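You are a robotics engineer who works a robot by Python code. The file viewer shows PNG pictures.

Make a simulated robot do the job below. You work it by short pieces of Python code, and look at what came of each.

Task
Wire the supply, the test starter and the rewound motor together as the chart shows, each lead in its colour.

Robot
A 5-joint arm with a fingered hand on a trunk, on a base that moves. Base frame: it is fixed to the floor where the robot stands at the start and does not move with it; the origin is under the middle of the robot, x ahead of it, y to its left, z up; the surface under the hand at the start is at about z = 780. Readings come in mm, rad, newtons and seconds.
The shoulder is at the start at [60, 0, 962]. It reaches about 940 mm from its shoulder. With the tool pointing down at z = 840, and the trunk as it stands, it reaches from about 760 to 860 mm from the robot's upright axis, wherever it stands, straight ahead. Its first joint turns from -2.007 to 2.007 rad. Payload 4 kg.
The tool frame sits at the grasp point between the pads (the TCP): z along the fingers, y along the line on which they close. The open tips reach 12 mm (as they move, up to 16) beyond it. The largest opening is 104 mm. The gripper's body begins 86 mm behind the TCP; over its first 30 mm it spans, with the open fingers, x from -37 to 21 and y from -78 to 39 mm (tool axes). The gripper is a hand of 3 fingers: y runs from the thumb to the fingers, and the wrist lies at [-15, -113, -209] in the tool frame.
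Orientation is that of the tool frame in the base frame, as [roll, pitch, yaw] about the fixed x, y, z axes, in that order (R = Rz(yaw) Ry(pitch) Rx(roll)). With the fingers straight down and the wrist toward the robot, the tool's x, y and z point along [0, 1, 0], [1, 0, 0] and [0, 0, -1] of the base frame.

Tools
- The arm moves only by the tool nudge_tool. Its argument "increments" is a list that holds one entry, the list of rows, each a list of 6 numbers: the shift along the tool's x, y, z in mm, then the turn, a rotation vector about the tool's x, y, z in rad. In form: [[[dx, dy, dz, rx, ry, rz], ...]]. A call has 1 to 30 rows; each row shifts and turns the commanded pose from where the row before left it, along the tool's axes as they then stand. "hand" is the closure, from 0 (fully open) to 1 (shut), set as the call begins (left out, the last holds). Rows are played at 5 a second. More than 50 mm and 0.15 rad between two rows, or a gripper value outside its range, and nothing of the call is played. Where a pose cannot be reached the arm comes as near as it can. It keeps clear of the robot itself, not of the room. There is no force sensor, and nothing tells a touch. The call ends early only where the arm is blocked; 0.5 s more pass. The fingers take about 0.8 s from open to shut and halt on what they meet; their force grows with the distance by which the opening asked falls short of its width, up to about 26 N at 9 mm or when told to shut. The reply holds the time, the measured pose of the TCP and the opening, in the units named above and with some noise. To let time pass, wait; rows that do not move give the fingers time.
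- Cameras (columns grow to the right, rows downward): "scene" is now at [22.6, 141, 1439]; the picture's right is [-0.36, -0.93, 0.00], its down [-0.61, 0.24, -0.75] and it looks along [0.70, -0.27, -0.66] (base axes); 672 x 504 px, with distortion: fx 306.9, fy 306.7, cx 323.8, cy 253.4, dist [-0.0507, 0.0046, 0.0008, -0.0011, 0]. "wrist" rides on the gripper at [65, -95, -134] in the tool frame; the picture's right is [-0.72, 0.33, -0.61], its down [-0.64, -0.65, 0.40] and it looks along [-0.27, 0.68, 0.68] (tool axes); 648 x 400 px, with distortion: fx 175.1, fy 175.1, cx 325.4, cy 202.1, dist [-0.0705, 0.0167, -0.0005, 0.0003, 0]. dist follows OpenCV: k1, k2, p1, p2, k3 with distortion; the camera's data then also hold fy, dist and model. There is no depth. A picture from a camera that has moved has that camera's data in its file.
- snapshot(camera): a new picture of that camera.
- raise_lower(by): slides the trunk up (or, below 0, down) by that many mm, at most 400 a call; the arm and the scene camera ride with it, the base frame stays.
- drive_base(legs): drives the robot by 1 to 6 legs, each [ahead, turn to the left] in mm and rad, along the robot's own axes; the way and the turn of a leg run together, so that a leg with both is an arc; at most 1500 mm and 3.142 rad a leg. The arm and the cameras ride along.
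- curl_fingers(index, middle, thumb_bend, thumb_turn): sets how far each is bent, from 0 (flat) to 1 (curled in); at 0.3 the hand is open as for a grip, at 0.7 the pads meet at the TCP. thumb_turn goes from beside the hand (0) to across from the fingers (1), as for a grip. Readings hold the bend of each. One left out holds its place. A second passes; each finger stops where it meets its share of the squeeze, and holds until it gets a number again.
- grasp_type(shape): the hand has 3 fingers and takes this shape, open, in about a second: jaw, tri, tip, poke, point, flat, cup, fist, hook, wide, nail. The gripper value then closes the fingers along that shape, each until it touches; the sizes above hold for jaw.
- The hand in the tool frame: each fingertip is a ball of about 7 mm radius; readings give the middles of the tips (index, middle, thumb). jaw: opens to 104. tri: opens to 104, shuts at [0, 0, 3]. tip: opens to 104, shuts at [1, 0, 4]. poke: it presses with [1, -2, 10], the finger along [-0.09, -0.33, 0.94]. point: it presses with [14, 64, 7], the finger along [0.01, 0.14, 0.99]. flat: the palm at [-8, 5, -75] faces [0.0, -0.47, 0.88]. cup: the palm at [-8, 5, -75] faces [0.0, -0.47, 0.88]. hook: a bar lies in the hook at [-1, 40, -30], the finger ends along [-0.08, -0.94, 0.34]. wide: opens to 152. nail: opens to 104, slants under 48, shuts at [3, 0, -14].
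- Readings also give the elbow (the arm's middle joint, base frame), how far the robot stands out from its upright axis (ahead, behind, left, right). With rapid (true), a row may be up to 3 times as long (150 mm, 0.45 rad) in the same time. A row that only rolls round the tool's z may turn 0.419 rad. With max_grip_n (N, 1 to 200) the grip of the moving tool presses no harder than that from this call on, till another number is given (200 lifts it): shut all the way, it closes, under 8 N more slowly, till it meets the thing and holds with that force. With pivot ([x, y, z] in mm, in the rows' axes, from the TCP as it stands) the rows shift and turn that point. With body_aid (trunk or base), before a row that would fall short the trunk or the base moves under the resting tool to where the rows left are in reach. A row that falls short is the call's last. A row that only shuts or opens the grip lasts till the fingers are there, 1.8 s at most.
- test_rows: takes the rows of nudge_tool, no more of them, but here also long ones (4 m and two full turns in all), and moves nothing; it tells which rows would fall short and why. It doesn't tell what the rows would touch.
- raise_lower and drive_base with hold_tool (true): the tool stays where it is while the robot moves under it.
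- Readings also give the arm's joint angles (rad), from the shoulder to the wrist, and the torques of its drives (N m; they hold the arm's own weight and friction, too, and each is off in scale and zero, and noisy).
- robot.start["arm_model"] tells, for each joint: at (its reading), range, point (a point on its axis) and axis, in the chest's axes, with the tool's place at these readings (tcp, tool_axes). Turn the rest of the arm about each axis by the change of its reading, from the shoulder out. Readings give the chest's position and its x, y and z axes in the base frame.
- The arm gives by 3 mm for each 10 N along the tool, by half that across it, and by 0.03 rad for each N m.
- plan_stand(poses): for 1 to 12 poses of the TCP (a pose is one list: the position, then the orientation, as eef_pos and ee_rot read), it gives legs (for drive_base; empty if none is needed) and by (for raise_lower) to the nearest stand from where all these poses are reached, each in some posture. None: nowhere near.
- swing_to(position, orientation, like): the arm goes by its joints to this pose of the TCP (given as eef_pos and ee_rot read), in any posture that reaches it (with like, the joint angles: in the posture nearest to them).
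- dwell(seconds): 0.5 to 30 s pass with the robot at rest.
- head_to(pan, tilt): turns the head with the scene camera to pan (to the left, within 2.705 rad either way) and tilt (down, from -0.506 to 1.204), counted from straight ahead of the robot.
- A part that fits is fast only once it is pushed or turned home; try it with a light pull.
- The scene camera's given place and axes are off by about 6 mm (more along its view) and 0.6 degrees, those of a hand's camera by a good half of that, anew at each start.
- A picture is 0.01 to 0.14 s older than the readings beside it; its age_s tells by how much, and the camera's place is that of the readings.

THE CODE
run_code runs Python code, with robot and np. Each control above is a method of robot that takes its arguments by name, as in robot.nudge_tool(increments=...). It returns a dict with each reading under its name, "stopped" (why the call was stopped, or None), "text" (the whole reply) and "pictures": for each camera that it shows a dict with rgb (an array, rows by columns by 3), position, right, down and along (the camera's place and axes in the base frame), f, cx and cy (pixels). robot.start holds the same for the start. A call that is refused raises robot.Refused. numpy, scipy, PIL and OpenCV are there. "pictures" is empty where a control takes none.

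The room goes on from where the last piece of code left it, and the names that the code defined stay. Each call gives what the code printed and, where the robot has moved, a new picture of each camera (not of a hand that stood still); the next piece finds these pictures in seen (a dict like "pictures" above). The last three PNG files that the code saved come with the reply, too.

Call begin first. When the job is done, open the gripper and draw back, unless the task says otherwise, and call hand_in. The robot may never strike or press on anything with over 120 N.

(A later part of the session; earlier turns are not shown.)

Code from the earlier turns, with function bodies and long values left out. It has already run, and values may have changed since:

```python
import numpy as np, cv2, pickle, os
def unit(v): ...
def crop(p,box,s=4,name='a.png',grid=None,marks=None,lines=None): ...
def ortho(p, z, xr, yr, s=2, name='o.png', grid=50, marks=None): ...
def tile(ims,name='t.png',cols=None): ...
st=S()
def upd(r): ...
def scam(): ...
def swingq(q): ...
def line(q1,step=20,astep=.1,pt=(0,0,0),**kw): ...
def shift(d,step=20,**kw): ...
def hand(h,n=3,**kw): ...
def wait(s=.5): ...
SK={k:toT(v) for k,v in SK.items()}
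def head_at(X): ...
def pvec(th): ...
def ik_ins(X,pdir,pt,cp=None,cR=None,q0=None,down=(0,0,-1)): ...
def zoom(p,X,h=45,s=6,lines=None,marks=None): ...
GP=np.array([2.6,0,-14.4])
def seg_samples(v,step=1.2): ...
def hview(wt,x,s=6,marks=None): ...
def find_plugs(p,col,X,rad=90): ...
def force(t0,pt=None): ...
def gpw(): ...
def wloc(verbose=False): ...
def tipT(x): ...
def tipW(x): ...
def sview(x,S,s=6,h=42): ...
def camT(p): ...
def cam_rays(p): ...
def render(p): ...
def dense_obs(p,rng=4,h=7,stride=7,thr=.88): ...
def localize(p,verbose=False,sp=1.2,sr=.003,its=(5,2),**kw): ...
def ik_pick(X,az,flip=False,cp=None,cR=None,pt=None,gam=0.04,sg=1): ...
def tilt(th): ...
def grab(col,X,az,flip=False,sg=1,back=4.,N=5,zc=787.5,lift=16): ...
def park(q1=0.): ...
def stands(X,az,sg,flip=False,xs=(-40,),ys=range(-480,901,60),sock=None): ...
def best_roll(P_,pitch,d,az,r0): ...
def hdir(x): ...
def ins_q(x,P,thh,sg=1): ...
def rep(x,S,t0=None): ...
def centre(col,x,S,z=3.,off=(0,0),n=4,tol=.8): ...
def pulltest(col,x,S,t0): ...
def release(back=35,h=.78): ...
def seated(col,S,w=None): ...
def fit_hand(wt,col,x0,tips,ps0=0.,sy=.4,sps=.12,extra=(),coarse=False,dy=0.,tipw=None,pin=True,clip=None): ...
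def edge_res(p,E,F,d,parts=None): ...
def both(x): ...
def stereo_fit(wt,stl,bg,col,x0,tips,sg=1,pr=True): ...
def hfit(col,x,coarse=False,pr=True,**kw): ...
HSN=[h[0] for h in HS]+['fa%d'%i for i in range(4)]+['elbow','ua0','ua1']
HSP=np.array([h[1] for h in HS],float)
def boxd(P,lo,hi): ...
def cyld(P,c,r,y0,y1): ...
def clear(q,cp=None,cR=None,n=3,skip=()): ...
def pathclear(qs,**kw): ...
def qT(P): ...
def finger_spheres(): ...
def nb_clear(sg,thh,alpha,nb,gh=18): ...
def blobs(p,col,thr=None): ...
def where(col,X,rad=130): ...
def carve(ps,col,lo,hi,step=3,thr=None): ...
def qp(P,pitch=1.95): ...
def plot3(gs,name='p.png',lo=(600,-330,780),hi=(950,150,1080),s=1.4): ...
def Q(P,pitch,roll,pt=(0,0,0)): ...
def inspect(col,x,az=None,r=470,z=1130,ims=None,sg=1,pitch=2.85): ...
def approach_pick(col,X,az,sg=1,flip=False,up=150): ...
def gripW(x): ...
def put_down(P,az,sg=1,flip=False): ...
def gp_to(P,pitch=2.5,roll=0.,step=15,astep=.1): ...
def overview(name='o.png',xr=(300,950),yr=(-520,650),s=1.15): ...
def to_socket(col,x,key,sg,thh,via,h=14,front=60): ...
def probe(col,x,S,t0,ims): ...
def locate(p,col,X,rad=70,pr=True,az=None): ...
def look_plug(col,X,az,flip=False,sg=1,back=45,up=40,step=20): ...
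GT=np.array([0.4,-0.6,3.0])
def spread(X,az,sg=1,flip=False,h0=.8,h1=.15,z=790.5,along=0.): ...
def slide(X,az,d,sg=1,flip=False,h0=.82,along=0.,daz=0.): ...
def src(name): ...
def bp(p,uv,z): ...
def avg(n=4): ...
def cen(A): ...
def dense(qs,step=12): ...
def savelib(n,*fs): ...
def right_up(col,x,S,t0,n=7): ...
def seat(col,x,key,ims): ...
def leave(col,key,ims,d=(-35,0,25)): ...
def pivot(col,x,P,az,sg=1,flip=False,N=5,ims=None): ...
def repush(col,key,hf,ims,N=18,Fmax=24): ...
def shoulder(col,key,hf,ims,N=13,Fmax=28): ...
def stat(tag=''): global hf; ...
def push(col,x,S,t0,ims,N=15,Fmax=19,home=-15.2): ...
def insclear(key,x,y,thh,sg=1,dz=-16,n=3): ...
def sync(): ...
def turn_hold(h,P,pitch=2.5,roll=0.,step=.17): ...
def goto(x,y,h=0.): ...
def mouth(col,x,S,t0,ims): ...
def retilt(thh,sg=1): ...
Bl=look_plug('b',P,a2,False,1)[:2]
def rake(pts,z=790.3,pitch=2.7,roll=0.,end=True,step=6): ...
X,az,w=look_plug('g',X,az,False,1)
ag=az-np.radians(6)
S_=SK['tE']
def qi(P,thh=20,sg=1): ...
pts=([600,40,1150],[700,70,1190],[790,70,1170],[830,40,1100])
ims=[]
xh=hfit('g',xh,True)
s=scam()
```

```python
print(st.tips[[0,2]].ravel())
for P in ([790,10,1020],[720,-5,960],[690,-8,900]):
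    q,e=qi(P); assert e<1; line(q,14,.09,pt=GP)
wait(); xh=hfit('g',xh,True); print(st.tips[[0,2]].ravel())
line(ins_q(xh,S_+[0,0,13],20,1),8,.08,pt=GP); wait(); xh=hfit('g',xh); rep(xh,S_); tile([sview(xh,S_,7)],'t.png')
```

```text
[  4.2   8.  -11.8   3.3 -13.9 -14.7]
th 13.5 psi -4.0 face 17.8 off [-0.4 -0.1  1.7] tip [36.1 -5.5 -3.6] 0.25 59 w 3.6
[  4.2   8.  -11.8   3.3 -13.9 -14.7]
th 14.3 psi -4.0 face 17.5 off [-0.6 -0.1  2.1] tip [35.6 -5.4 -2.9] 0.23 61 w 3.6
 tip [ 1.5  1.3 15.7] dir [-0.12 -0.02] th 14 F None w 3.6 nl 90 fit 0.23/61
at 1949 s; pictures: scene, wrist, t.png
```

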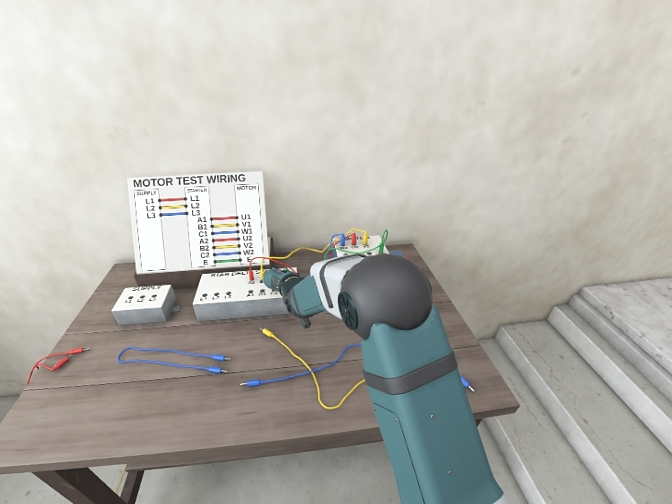

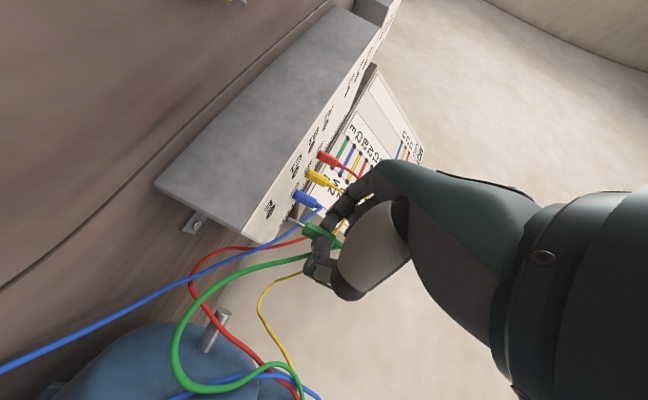

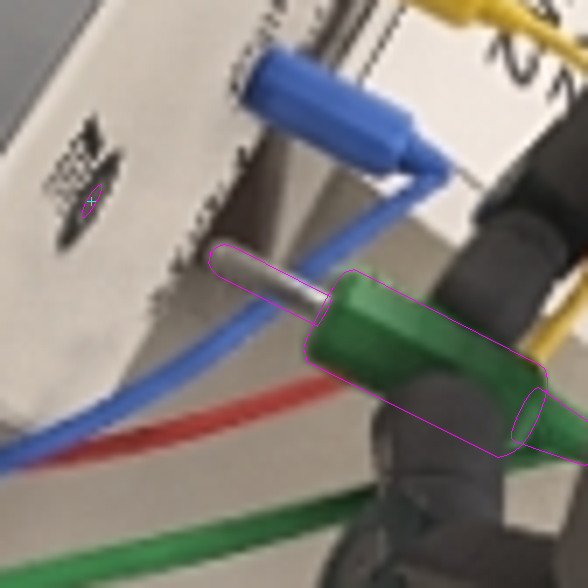

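```python
ims=[]; xh,ok=seat('g',xh,'tE',ims); tile(ims,'t.png')
```

```text
tip [-1.6  0.1  5.5] dir [-0.18  0.  ] th 11 F None w 3.6 nl 57 fit 0.23/59
 tip [-0.9  0.3  5.4] dir [-0.18  0.  ] th 10 F None w 3.6 nl 59 fit 0.21/59
 tip [1.  0.2 4.5] dir [-0.18 -0.  ] th 11 F None w 3.6 nl 69 fit 0.22/62
 tip [-0.4 -0.1  5.6] dir [-0.18  0.  ] th 10 F None w 3.6 nl 64 fit 0.23/60
 tip [-1.3 -1.5  2.8] dir [-0.16 -0.01] th 12 F [-1.8 -0.9  0.6] w 3.6 nl 49 fit 0.18/62
 tip [-0.3 -0.9  0.2] dir [-0.14 -0.01] th 13 F [-1.4 -0.6  0.6] w 3.6 nl 48 fit 0.28/56
 tip [-0.3 -0.3 -1.6] dir [-0.16 -0.01] th 12 F [-1.5 -0.8  0.5] w 3.6 nl 49 fit 0.33/61
 tip [-1.7  0.1 -2.8] dir [-0.2   0.01] th 9 F [-2.  -1.1  1.9] w 3.6 nl 42 fit 0.32/57
 tip [ 1.4 -0.5 -3.9] dir [-0.1  -0.03] th 15 F [-0.8 -0.4  3.4] w 3.6 nl 41 fit 0.21/55
 tip [ 0.7 -1.  -4.4] dir [-0.09 -0.03] th 16 F [-1.3  0.7  5.8] w 3.4 nl 40 fit 0.38/55
 tip [ 0.2 -0.5 -5.4] dir [-0.08 -0.03] th 16 F [2.7 1.9 3.9] w 3.0 nl 39 fit 0.20/56
 tip [-3.3 -1.1 -7. ] dir [-0.12 -0.02] th 14 F [2.  1.7 2.7] w 2.8 nl 37 fit 0.33/56
 tip [-3.3 -0.9 -8.6] dir [-0.13 -0.02] th 13 F [-1.9 -0.3  3.9] w 2.7 nl 37 fit 0.36/57
 tip [-3.8 -1.8 -9.8] dir [-0.12 -0.02] th 14 F [1.1 1.2 5. ] w 2.7 nl 34 fit 0.21/57
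 tip [ -3.8  -1.7 -10.4] dir [-0.11 -0.02] th 14 F [0.4 0.9 7.4] w 2.7 nl 32 fit 0.27/54
 tip [ -2.6  -1.8 -11.4] dir [-0.09 -0.03] th 16 F [-0.6  0.3  9.6] w 2.6 nl 30 fit 0.20/51
 tip [ -3.5  -1.  -14.1] dir [-0.11 -0.02] th 15 F [0.2 1.6 8.6] w 2.6 nl 31 fit 0.23/48
 tip [ -2.7  -0.8 -16.2] dir [-0.09 -0.03] th 16 F [-0.4  0.2  8.9] w 2.6 nl 33 fit 0.16/50
 tip [ -3.2  -1.3 -16.2] dir [-0.09 -0.03] th 16 F [ 0.3 -0.6 12.2] w 2.6 nl 36 fit 0.15/52
 tip [ -3.2  -0.6 -16.2] dir [-0.14 -0.02] th 13 F [-0.4 -0.6 -3.2] w 2.1 nl 31 fit 0.21/57
holds True
at 1970 s; pictures: scene, wrist, t.png
```

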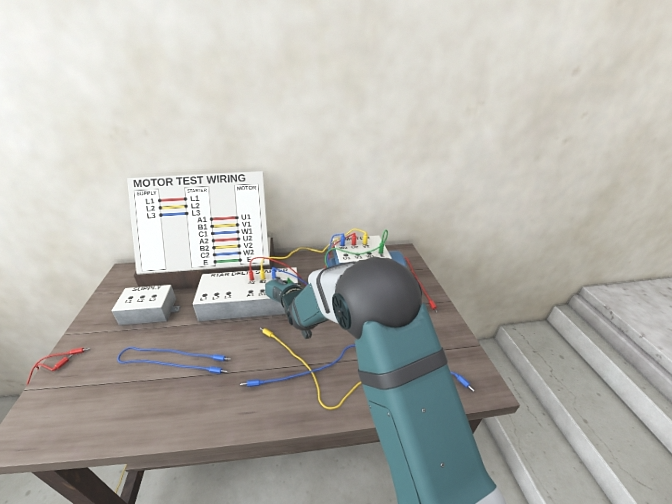

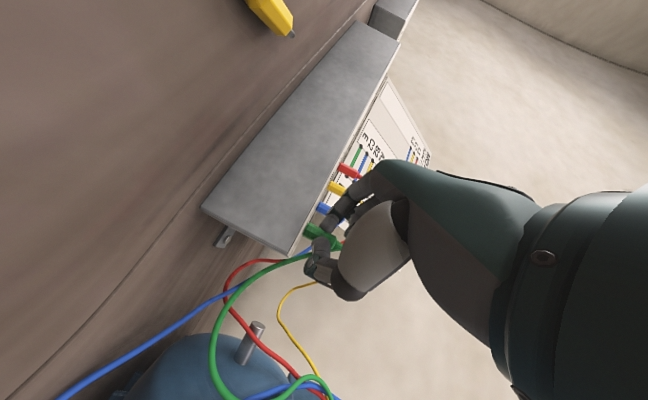

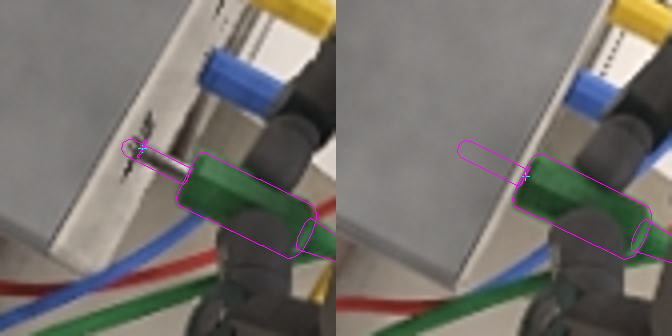

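```python
ims=[]; leave('g','tE',ims,d=(-30,15,25)); tile(ims,'t.png')
gp_to([560,-120,1080],2.2,-.6,25,.12)
xs=np.r_[GP+pvec(.35)*19,.35,0]; line(ins_q(xs,[640,-250,1040],22,1),20,.1); wait(); w1=wloc()
gp_to([560,-200,1120],2.3,-.3,25,.12); gp_to([600,-370,1080],2.5,0.,25,.12); wait(); w2=wloc()
park(1.0); head_at([700,-150,900]); wait(); sc,n=localize(scam())
tile([zoom(w1,np.array([720,-220,975.]),80,4),zoom(w2,np.array([720,-200,975.]),80,4)],'a.png'); zoom(sc,np.array([720,-130,900.]),75,6).save('b.png')
```

```text
seat -0.3
at 1992 s; pictures: scene, wrist, t.png, a.png, b.png
```

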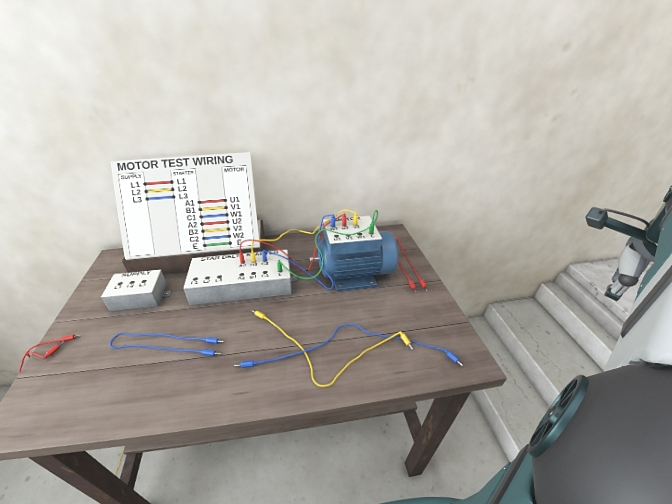

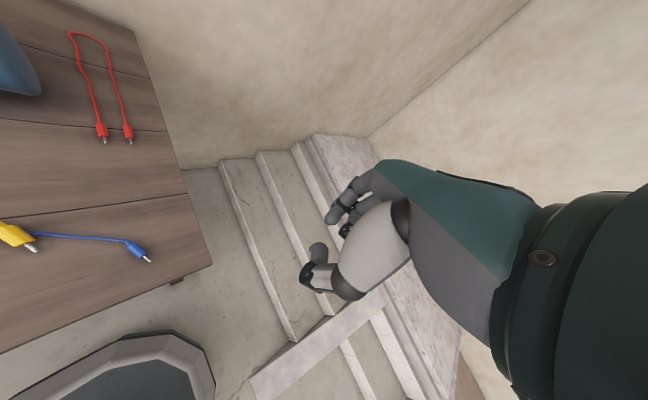

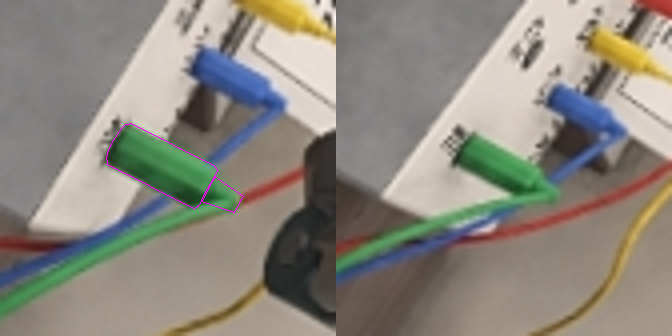

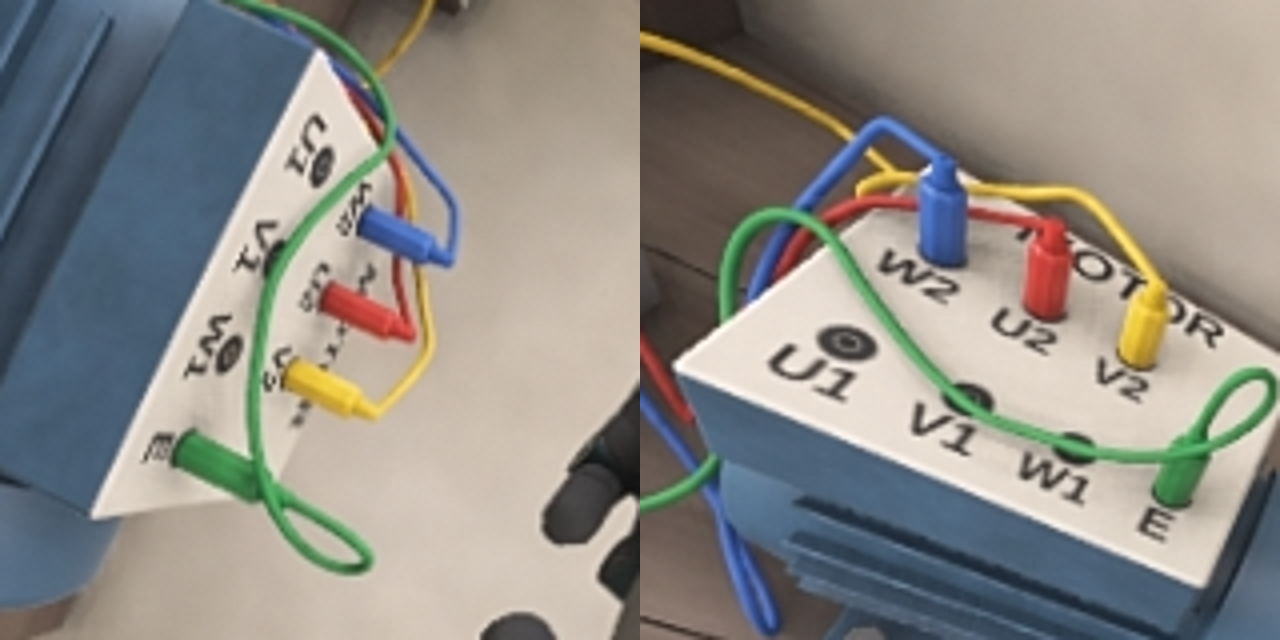

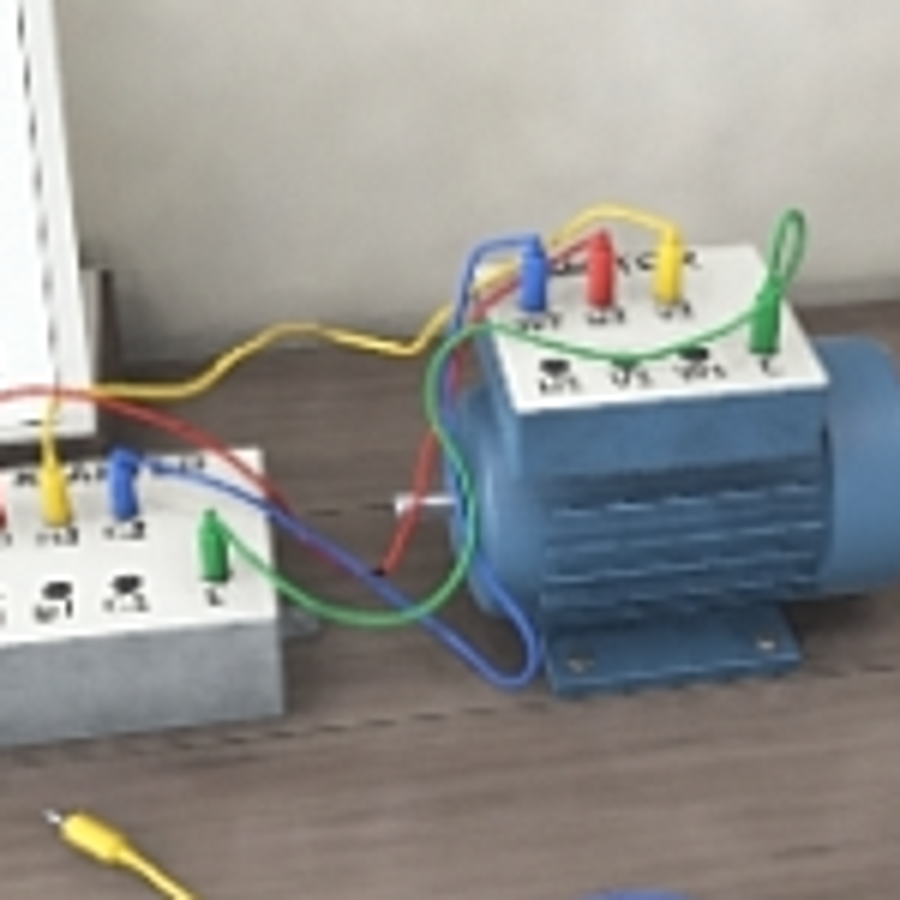

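```python
gg=carve([w1,w2,sc],'g',(640,-330,800),(800,0,1080),step=2)
for y in range(-310,0,12):
    m=gg[abs(gg[:,1]-y)<1.5]
    if len(m): print(y,np.median(m,0).round(),m.std(0).round(),len(m))
plot3([(gg,'green')],'p.png'); print(GT, HSN, HSP.round())
```

```text
-286 [ 740. -286.  984.] [29.  0. 36.] 265
-274 [ 700. -274.  988.] [11.  0. 21.] 294
-262 [ 698. -262.  980.] [4. 0. 3.] 20
-250 [ 696. -250.  974.] [5. 0. 4.] 23
-238 [ 701. -238.  970.] [28.  0.  5.] 24
-226 [ 700. -226.  965.] [4. 0. 3.] 18
-214 [ 702. -214.  962.] [4. 0. 4.] 22
-202 [ 704. -202.  960.] [3. 0. 3.] 17
-190 [ 712. -190.  960.] [3. 0. 3.] 21
-178 [ 720. -178.  960.] [3. 0. 3.] 17
-166 [ 728. -166.  960.] [20.  0. 11.] 21
-154 [ 740. -154.  960.] [3. 0. 2.] 14
-142 [ 744. -142.  958.] [5. 0. 3.] 20
-130 [ 692. -130.  868.] [33.  0. 38.] 94
-118 [ 698. -118.  858.] [32.  0. 36.] 109
-106 [ 680. -106.  838.] [13.  0. 11.] 51
-94 [670. -94. 842.] [5. 0. 7.] 26
-82 [670. -82. 842.] [3. 0. 5.] 21
-70 [674. -70. 842.] [1. 0. 4.] 5
[ 0.4 -0.6  3. ] ['wrist', 'w1', 'w2', 'flange', 'palm1', 'palm2', 'palm3', 'palm4', 'thenar', 'thenar2', 'thIP', 'iPIP', 'iDIP', 'mPIP', 'mDIP', 'cam', 'brk', 'fa0', 'fa1', 'fa2', 'fa3', 'elbow', 'ua0', 'ua1'] [[ -15. -113. -209.]
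 [ -15.  -92. -181.]
 [ -15.  -71. -153.]
 [ -15.  -56. -133.]
 [  -8.  -35. -105.]
 [  -8.   -5.  -88.]
 [  -6.   25.  -70.]
 [  -5.   45.  -56.]
 [   2.  -38.  -75.]
 [   2.  -40.  -52.]
 [   2.  -39.  -21.]
 [   2.   52.  -30.]
 [   2.   35.  -17.]
 [  -9.   38.  -38.]
 [  -9.    8.  -35.]
 [  69. -104. -143.]
 [  40.  -95. -155.]]
at 1992 s; pictures: p.png
```

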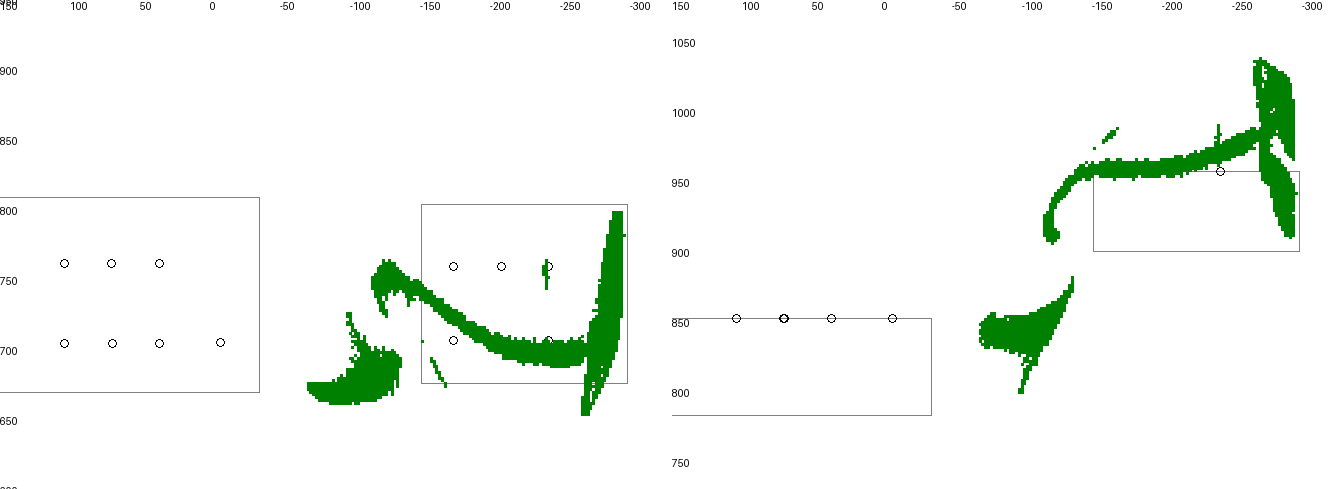

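```python
swingq(Q([640,-238,1090],2.3,0,GT)); upd(robot.grasp_type(shape='tip')); hand(.8,5,max_grip_n=6)
G=np.array([698.,-238,965.5]); line(Q(G+[0,0,55],2.35,0,GT),15); line(Q(G+[0,0,22],2.35,0,GT),8); wait(); w=wloc(); off=st.pt+st.Rt@GT-G-[0,0,22]; print(off,st.tips); t0=st.tau.copy()
ims=[zoom(w,G+[0,0,15],55,4)]
line(Q(G-off*.8,2.35,0,GT),4); wait(); w=wloc(); print((st.pt+st.Rt@GT-G).round(1),force(t0,GT).round(1)); ims.append(zoom(w,G+[0,0,15],55,4))
hand(1.0,5); print(st.w); line(Q(G+[0,0,35],2.35,0,GT),7); wait(); w=wloc(); ims.append(zoom(w,G+[0,0,30],55,4)); tile(ims,'t.png')
```

```text
[ 0.533  0.827 -0.514] [[ -0.1  17.5   3.7]
 [ -9.3  -4.9 -47.5]
 [  0.7 -18.1   2.5]]
[-0.5  0.5  1.5] [-0.7 -0.1  1.8]
0.0
at 2008 s; pictures: scene, wrist, t.png
```

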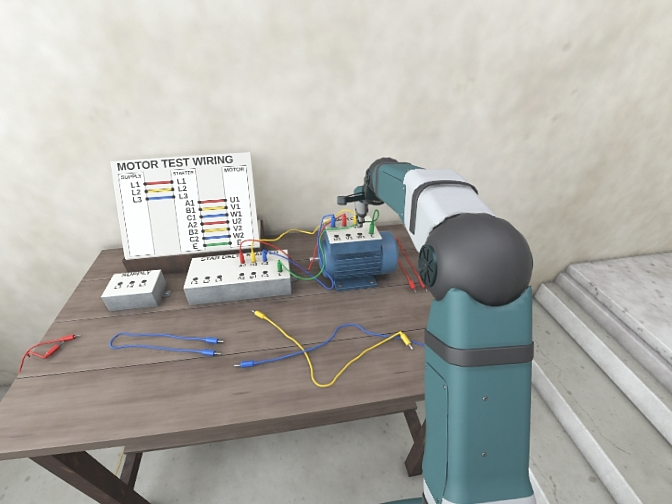

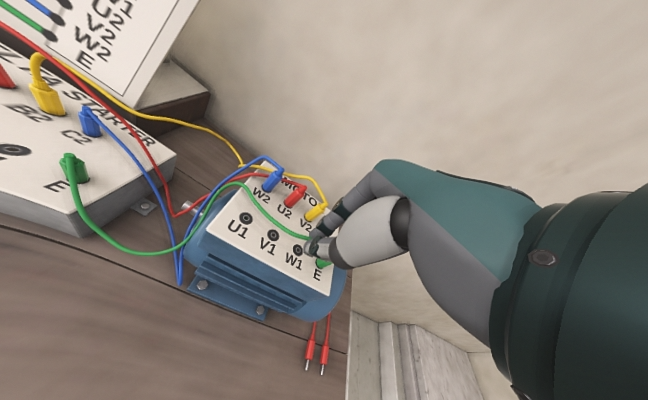

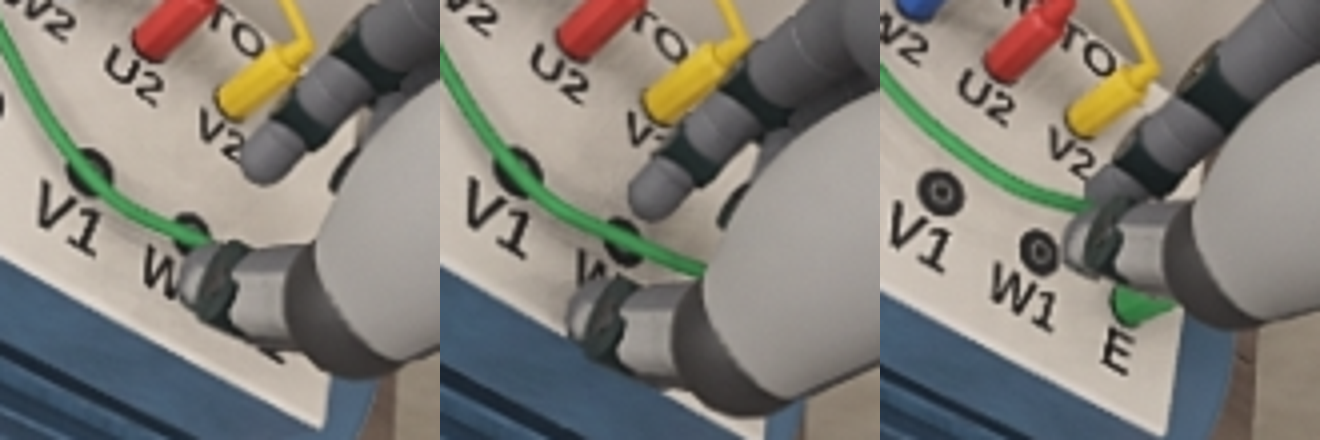

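```python
ims=[]
for P,pit in (([703,-238,1060],2.25),([725,-225,1120],2.1),([790,-220,1110],2.0)):
    line(Q(P,pit,0,GT),12,pt=GT); wait(); w=wloc(); ims.append(crop(w,(100,60,420,330),1.6,None))
tile(ims,'t.png')
```

```text
at 2016 s; pictures: scene, wrist, t.png
```

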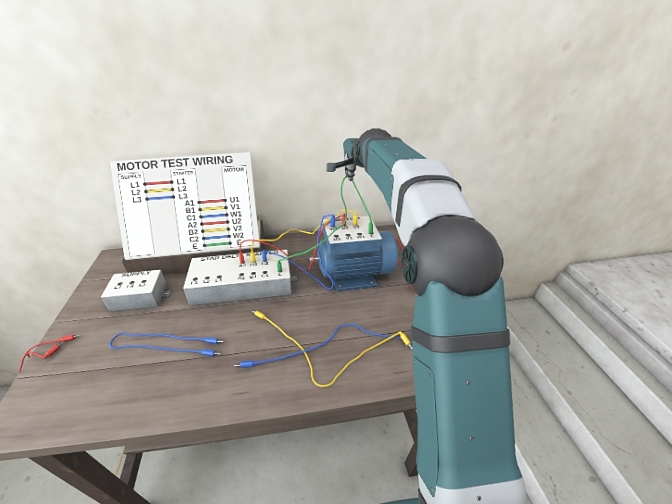

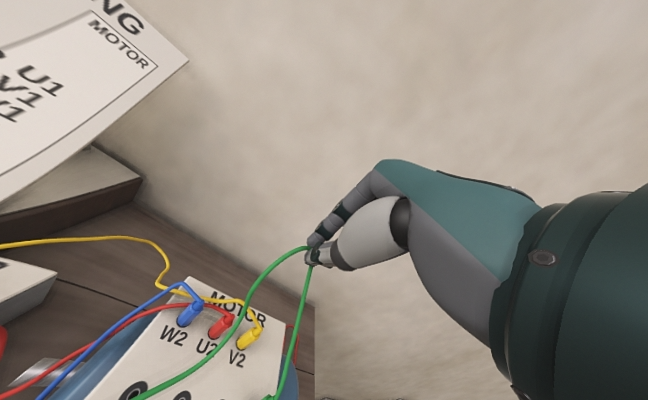

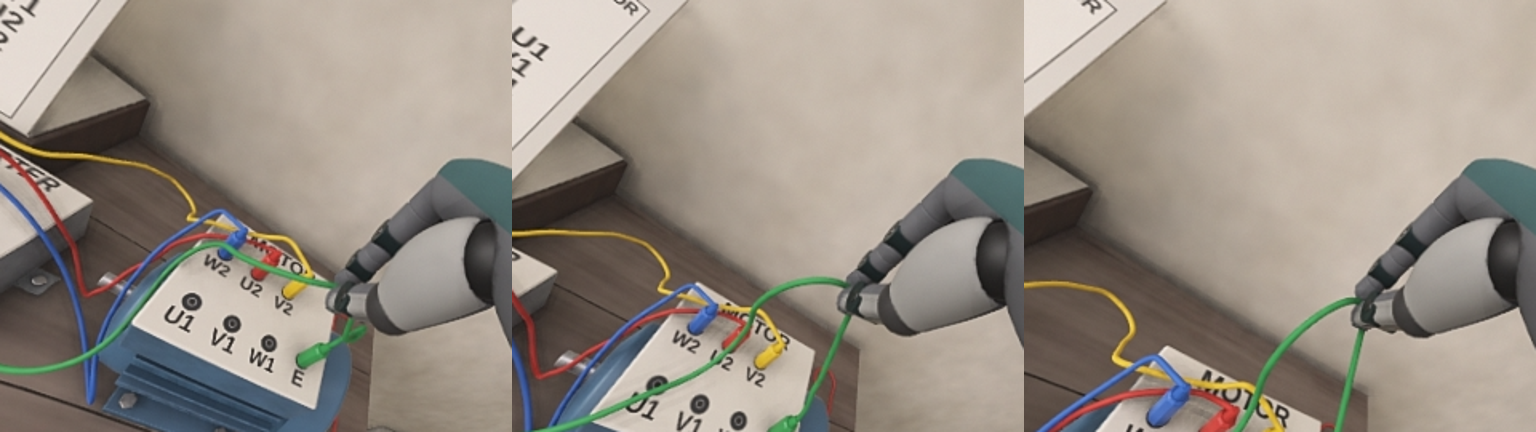

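```python
ims=[]
for P,pit in (([820,-185,1100],2.0),([840,-150,1060],2.0),([850,-145,1010],2.05)):
    q=Q(P,pit,0,GT); print(clear(q,n=2)); line(q,10,pt=GT); wait(); w=wloc(); ims.append(crop(w,(100,130,420,400),1.6,None))
tile(ims,'t.png')
```

```text
[(90, 'thIP', 'table'), (99, 'thIP', 'plugW2')]
[(69, 'thIP', 'plugW2'), (85, 'thIP', 'plugU2')]
[(45, 'thenar2', 'plugW2'), (49, 'thIP', 'tbox')]
at 2022 s; pictures: scene, wrist, t.png
```

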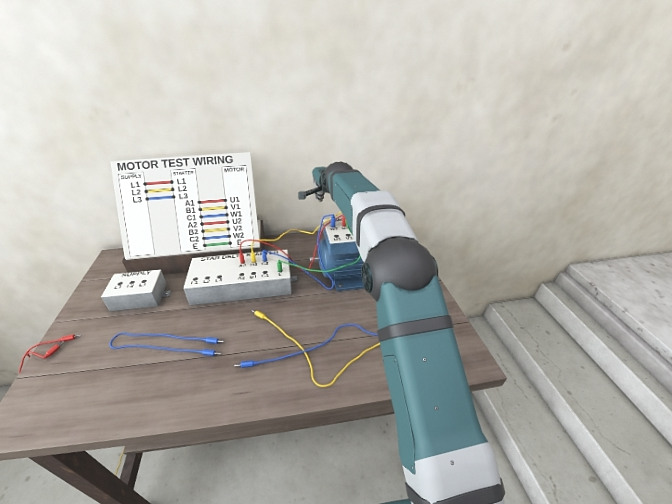

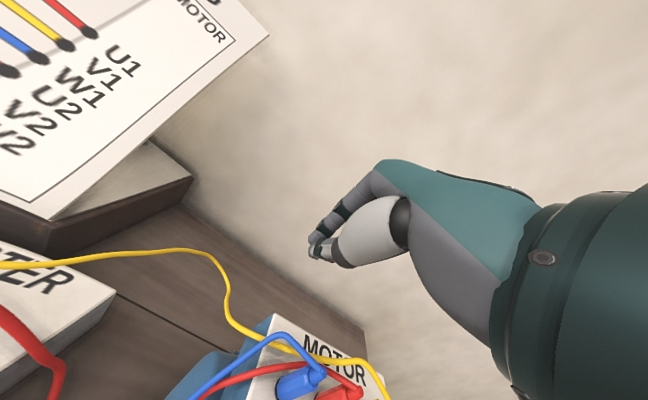

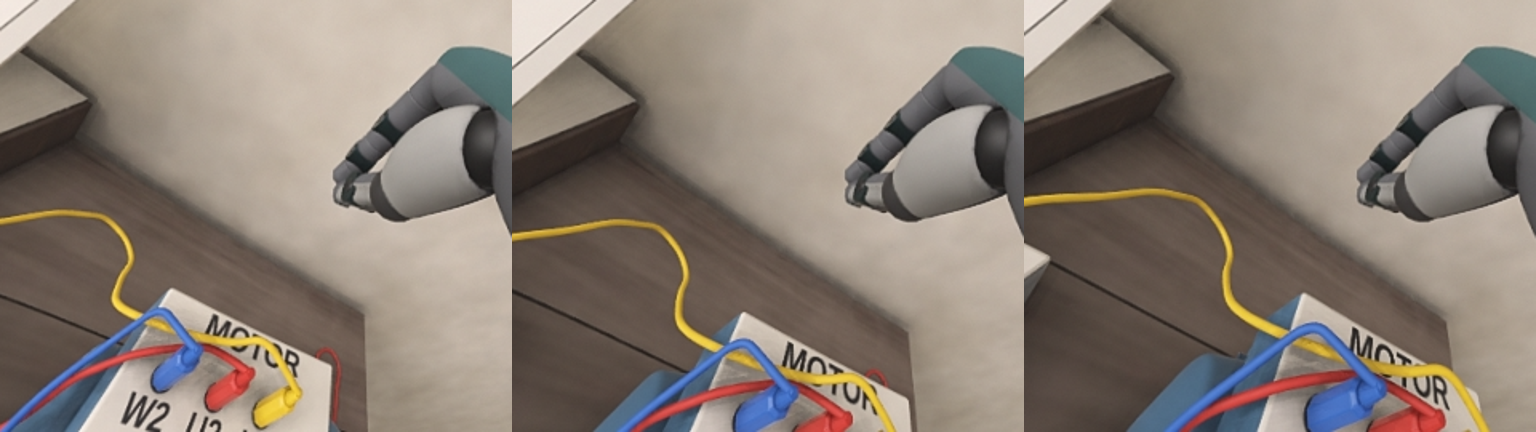

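```python
line(Q([820,-160,1100],2.05,0,GT),20,pt=GT); line(Q([600,-200,1120],2.3,0,GT),30,pt=GT); upd(robot.grasp_type(shape='nail')); hand(.76,4)
gp_to([570,-330,1060],2.4,0.,25,.12); wait(); w2=wloc(); gp_to([540,-160,1040],2.2,-.7,25,.12); wait(); w1=wloc()
park(1.0); head_at([700,-150,900]); wait(); sc,n=localize(scam())
gg=carve([w1,w2,sc],'g',(560,-360,790),(800,0,1080),step=3); plot3([(gg,'green')],'p.png',lo=(540,-380,780),hi=(850,100,1080))
zoom(sc,np.array([700,-160,900.]),75,6).save('b.png'); print(seated('g',SK['mE'],w2)[0],seated('g',SK['tE'],w1)[0])
```

```text
-1.6934552633599418 -2.3179594465896005
at 2039 s; pictures: scene, wrist, p.png, b.png
```

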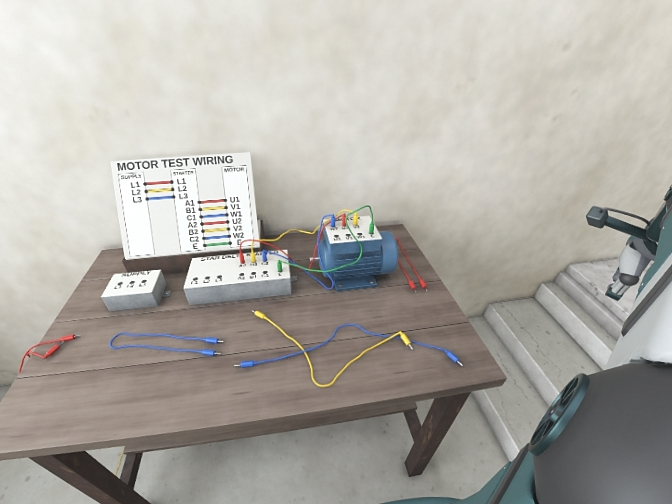

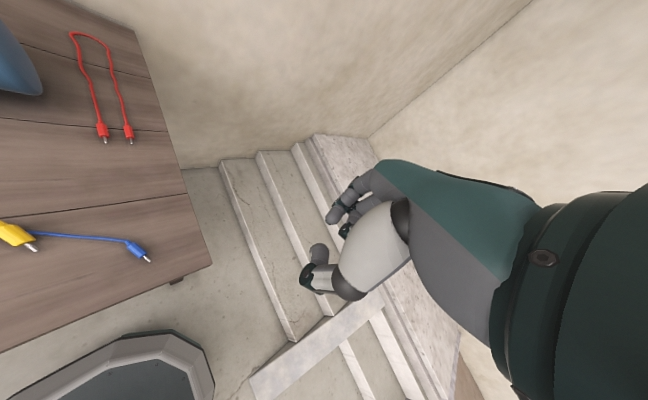

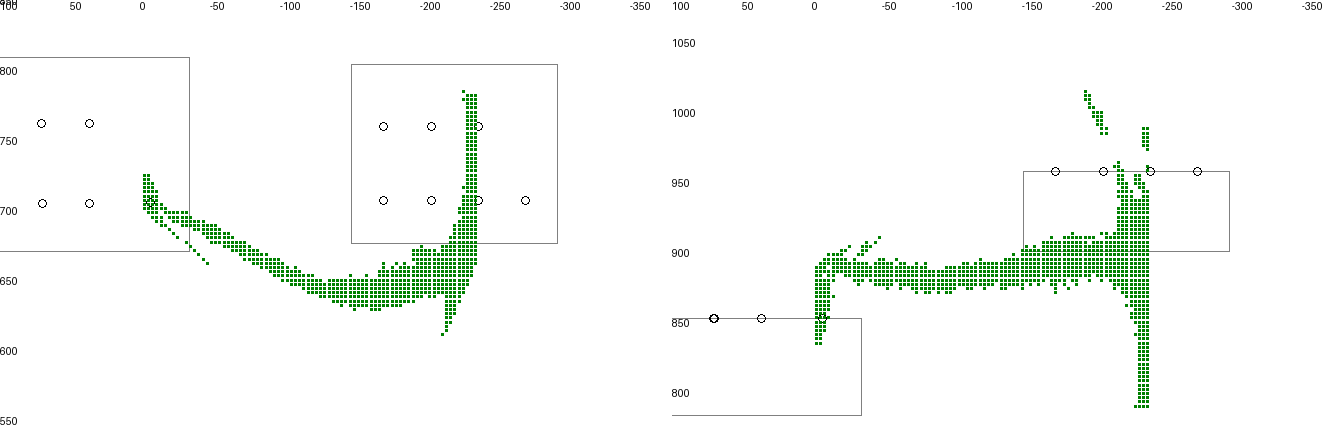

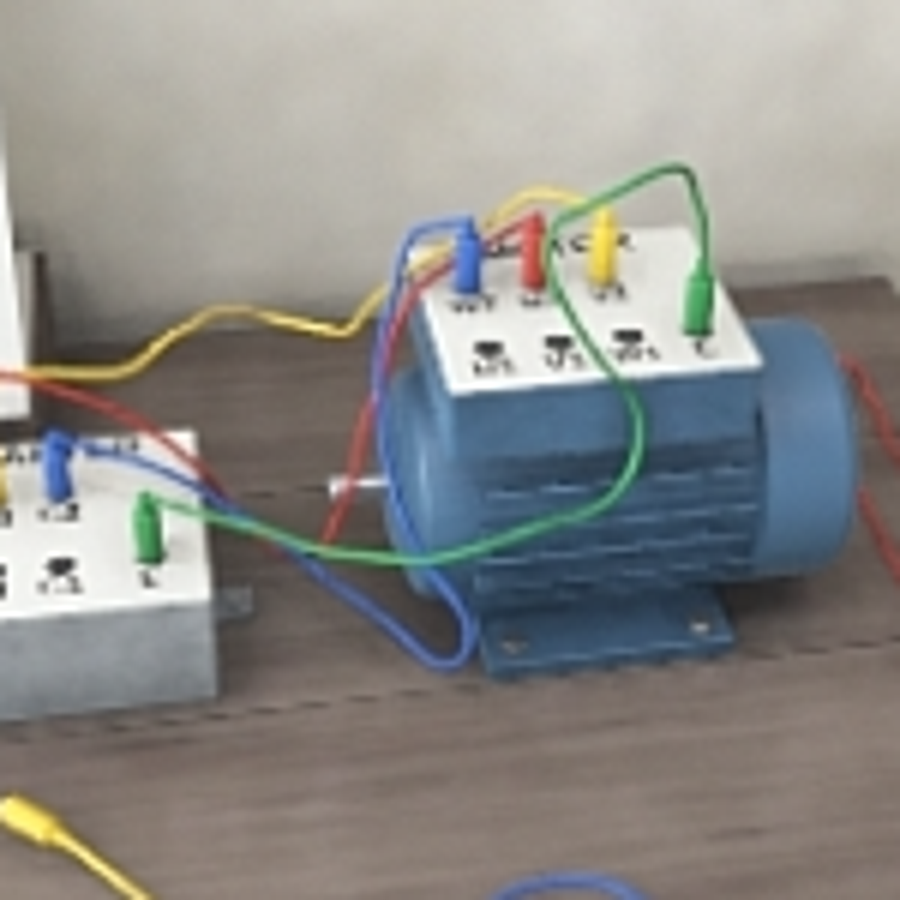

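```python
gg=carve([w2,sc],'g',(600,-330,860),(780,-120,1090),step=2); plot3([(gg,'green')],'p.png',lo=(580,-340,840),hi=(820,-100,1100),s=2.5)
tile([zoom(w1,np.array([690,-230,975.]),80,4),zoom(w2,np.array([690,-230,975.]),90,3.6)],'a.png')
```

```text
at 2039 s; pictures: p.png, a.png
```

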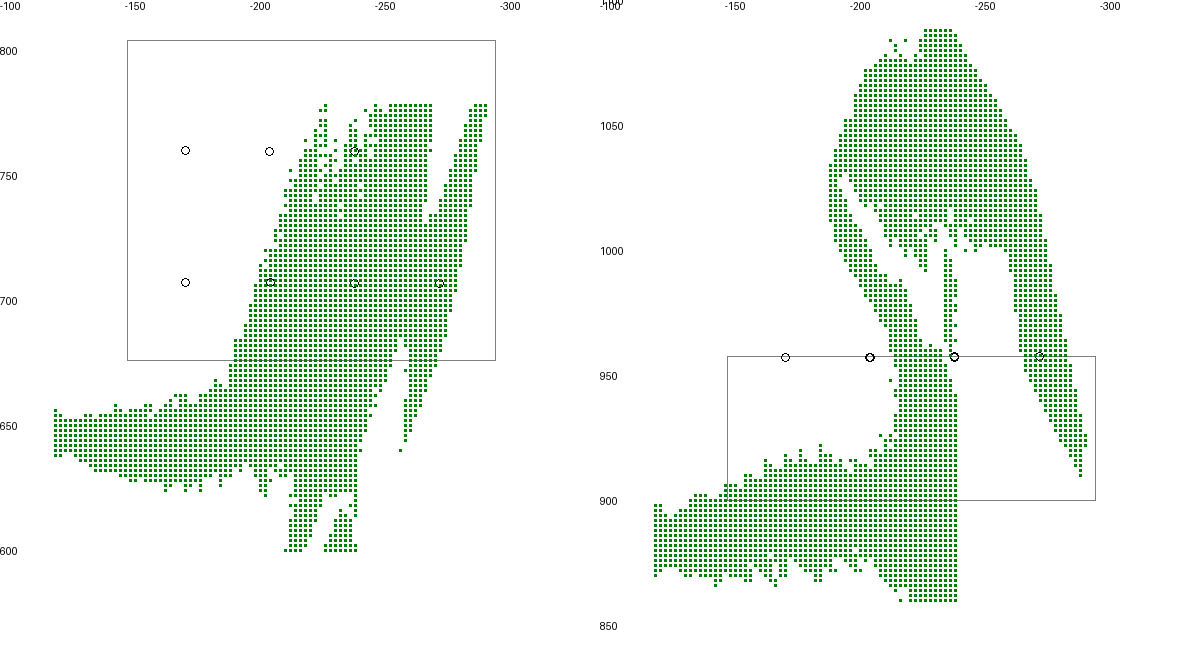

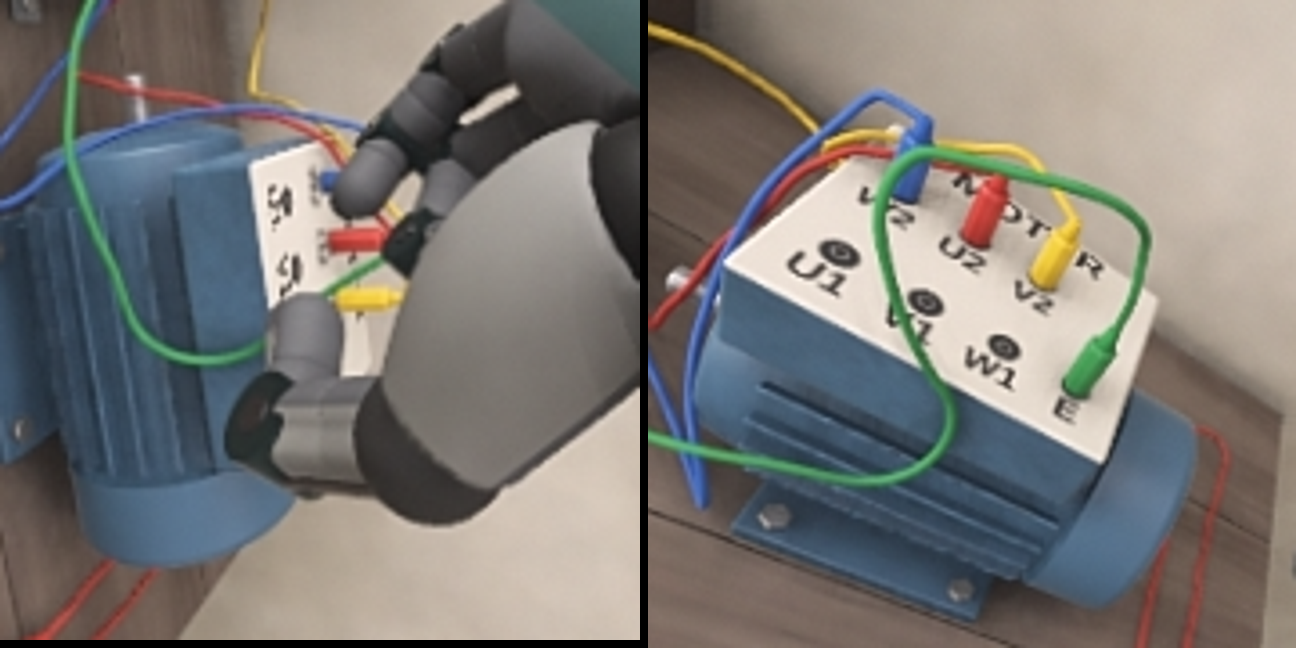

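```python
code='''
def lean(x,sg=1):
    """lean of the plug in its pivot plane, as the sideways way of the grip that rights it"""
    d=hdir(x); y=st.Rt[:,1]; u=unit(np.r_[np.cross(y,[0,0,1.])[:2],0]); return u*(d@u)*35
def drag_up(col,x,S,t0,n=10):
    for i in range(n):
        v=lean(x); nv=np.linalg.norm(v); F=force(t0)
        if nv<2: break
        v=v*min(1,2.5/nv); shift([v[0],v[1],-.6 if F[2]<2.5 else (.6 if F[2]>4.5 else .2)]); x=hfit(col,x,pr=False); T=rep(x,S,t0)
        if np.linalg.norm(T[:2])>6: print('tip slid off'); break
    return x
def seat(col,x,key,ims,offs=((0,0),(1.8,0),(-1.8,0),(0,1.8),(0,-1.8),(3.4,0),(-3.4,0)),home=-15.2):
    S=SK[key]; inn=False
    for o in offs:
        x=centre(col,x,S,z=4,off=o,n=3); t0=st.tau.copy(); st.t0=t0
        for i in range(7):
            shift([0,0,-1.7]); x=hfit(col,x,pr=False); T=rep(x,S,t0); F=force(t0)
            if T[2]<-3.8 or F[2]>3.2: break
        if np.linalg.norm(lean(x))>4: x=drag_up(col,x,S,t0)
        for i in range(3):
            if tipW(x)[2]-S[2]<-3.5 or force(t0)[2]>4: break
            shift([0,0,-1.3]); x=hfit(col,x,pr=False); rep(x,S,t0)
        if tipW(x)[2]-S[2]<-2.6: inn=True; break
        print('not in with',o); ims.append(sview(x,S,4)); shift([0,0,8],4); wait(); x=hfit(col,x,pr=False)
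        if st.w<1.5: break
    if not inn: return x,False
    ims.append(sview(x,S,4)); x,ok=push(col,x,S,t0,ims,home=home)
    if ok: ok=pulltest(col,x,S,t0); print('holds',ok)
    return x,ok
'''
open('/workdir/runs/start0/lib25.py','a').write(code); exec(code)
X,az=Bl; X,az=approach_pick('b',X,az,1,False,up=130); print(tilt(ik_pick(X,az)[1])); ortho(st.wl,786,(350,580),(-30,230),3.5,'a.png')
xh=grab('b',X,az,False,1,back=4)
hand(1.0,2,max_grip_n=13); shift([0,-20,70],12); gp_to([470,-60,960],2.6,.2,18,.1)
ims=[]; xh=inspect('b',xh,np.radians(0),r=480,z=1060,ims=ims,sg=1); tile(ims,'t.png')
```

```text
plug [445.7  88. ] 88.8 rms 0.045 others []
27.918236640529216
tilt 27 at [-0.2  0.2 -0.4] F [ 1.4 -1.3  2.3] 167
th 33.6 psi -0.0 face 17.0 off [-0.1 -0.9  0.2] tip [30.4 -5.   4.3] 0.24 55 w 7.2
stereo th 17.8 psi -7.2 face 16.8 off [-0.7 -0.7  1.8] tip [33.6 -7.2 -2.4] res 10.6 176
 landmarks 146 280 roll 0.0
at 2062 s; pictures: scene, wrist, a.png, t.png
```

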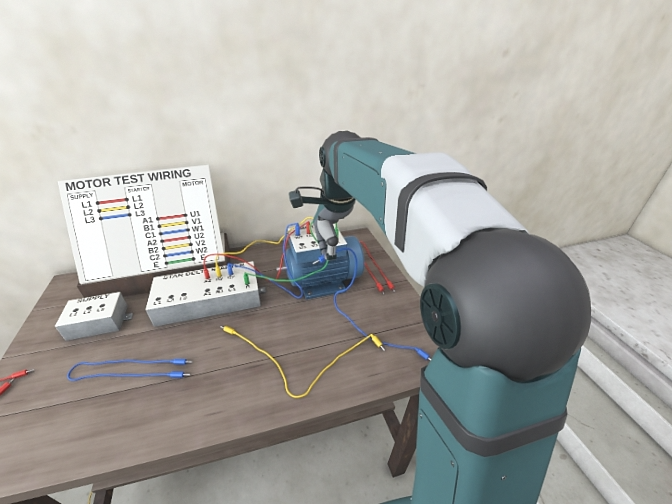

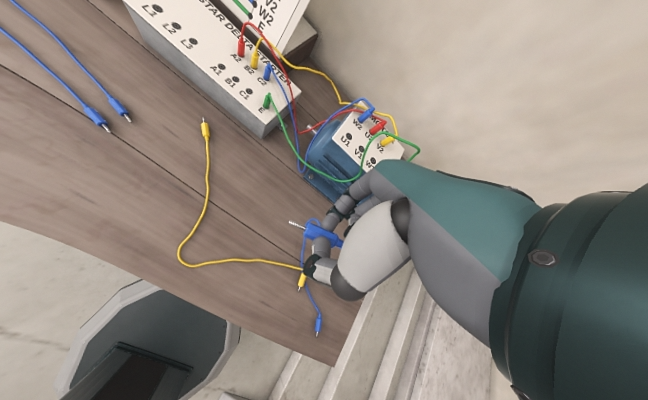

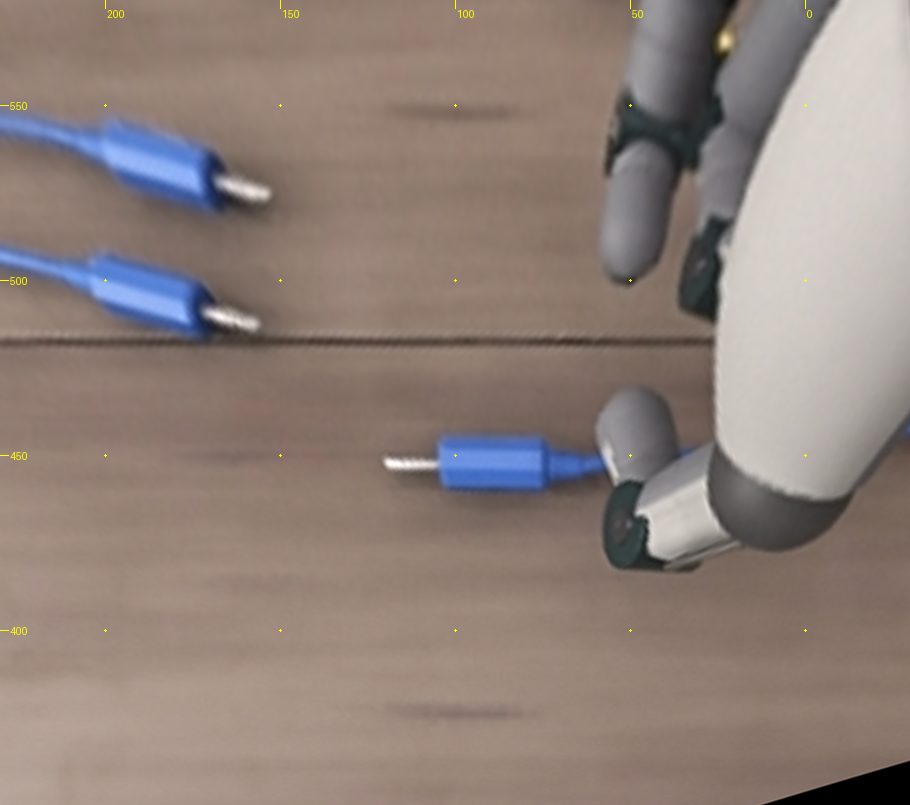

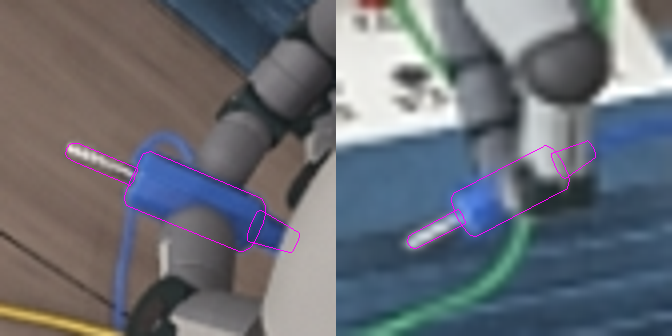

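```python
S_=SK['W1']; head_at(S_); ims=[]
line(ins_q(xh,[590,-150,1010],22,1),18,.09,pt=GP); wait(); xh=hfit('b',xh,True)
for P in ([690,-150,980],[700,-200,973]):
    q=ins_q(xh,P,22,1); print(clear(q)); line(q,10,.08,pt=GP); wait(); xh=hfit('b',xh); ims.append(crop(st.wl,(120,60,420,340),2,None))
q=ins_q(xh,S_+[0,0,13],22,1); print(clear(q)); line(q,8,.08,pt=GP); wait(); xh=hfit('b',xh); rep(xh,S_); ims.append(crop(st.wl,(120,60,420,340),2,None)); ims.append(sview(xh,S_,6)); tile(ims,'t.png',2)
```

```text
th 1.7 psi -7.2 face 16.0 off [-0.2 -0.6  3.3] tip [ 35.8  -7.1 -10. ] 0.16 59 w 5.7
[(49, 'thIP', 'tbox'), (61, 'iDIP', 'plugW2'), (81, 'thIP', 'plugU2')]
th 7.9 psi -7.2 face 17.0 off [-0.6 -0.1  4.1] tip [34.4 -7.2 -5.6] 0.13 54 w 5.6
[(24, 'iDIP', 'plugW2'), (42, 'iDIP', 'tbox'), (42, 'iDIP', 'plugU2')]
th 6.3 psi -7.2 face 17.0 off [-0.5 -0.1  4.1] tip [34.6 -7.2 -6.4] 0.16 46 w 4.8
[(14, 'iDIP', 'plugU2'), (15, 'thIP', 'plugmE'), (19, 'iPIP', 'plugW2')]
th 6.1 psi -7.2 face 17.0 off [-0.5 -0.1  4.2] tip [34.7 -7.2 -6.5] 0.13 52 w 4.8
 tip [ 1.   1.  14.4] dir [-0.29  0.09] th 6 F None w 4.8 nl 175 fit 0.13/52
at 2082 s; pictures: scene, wrist, t.png
```

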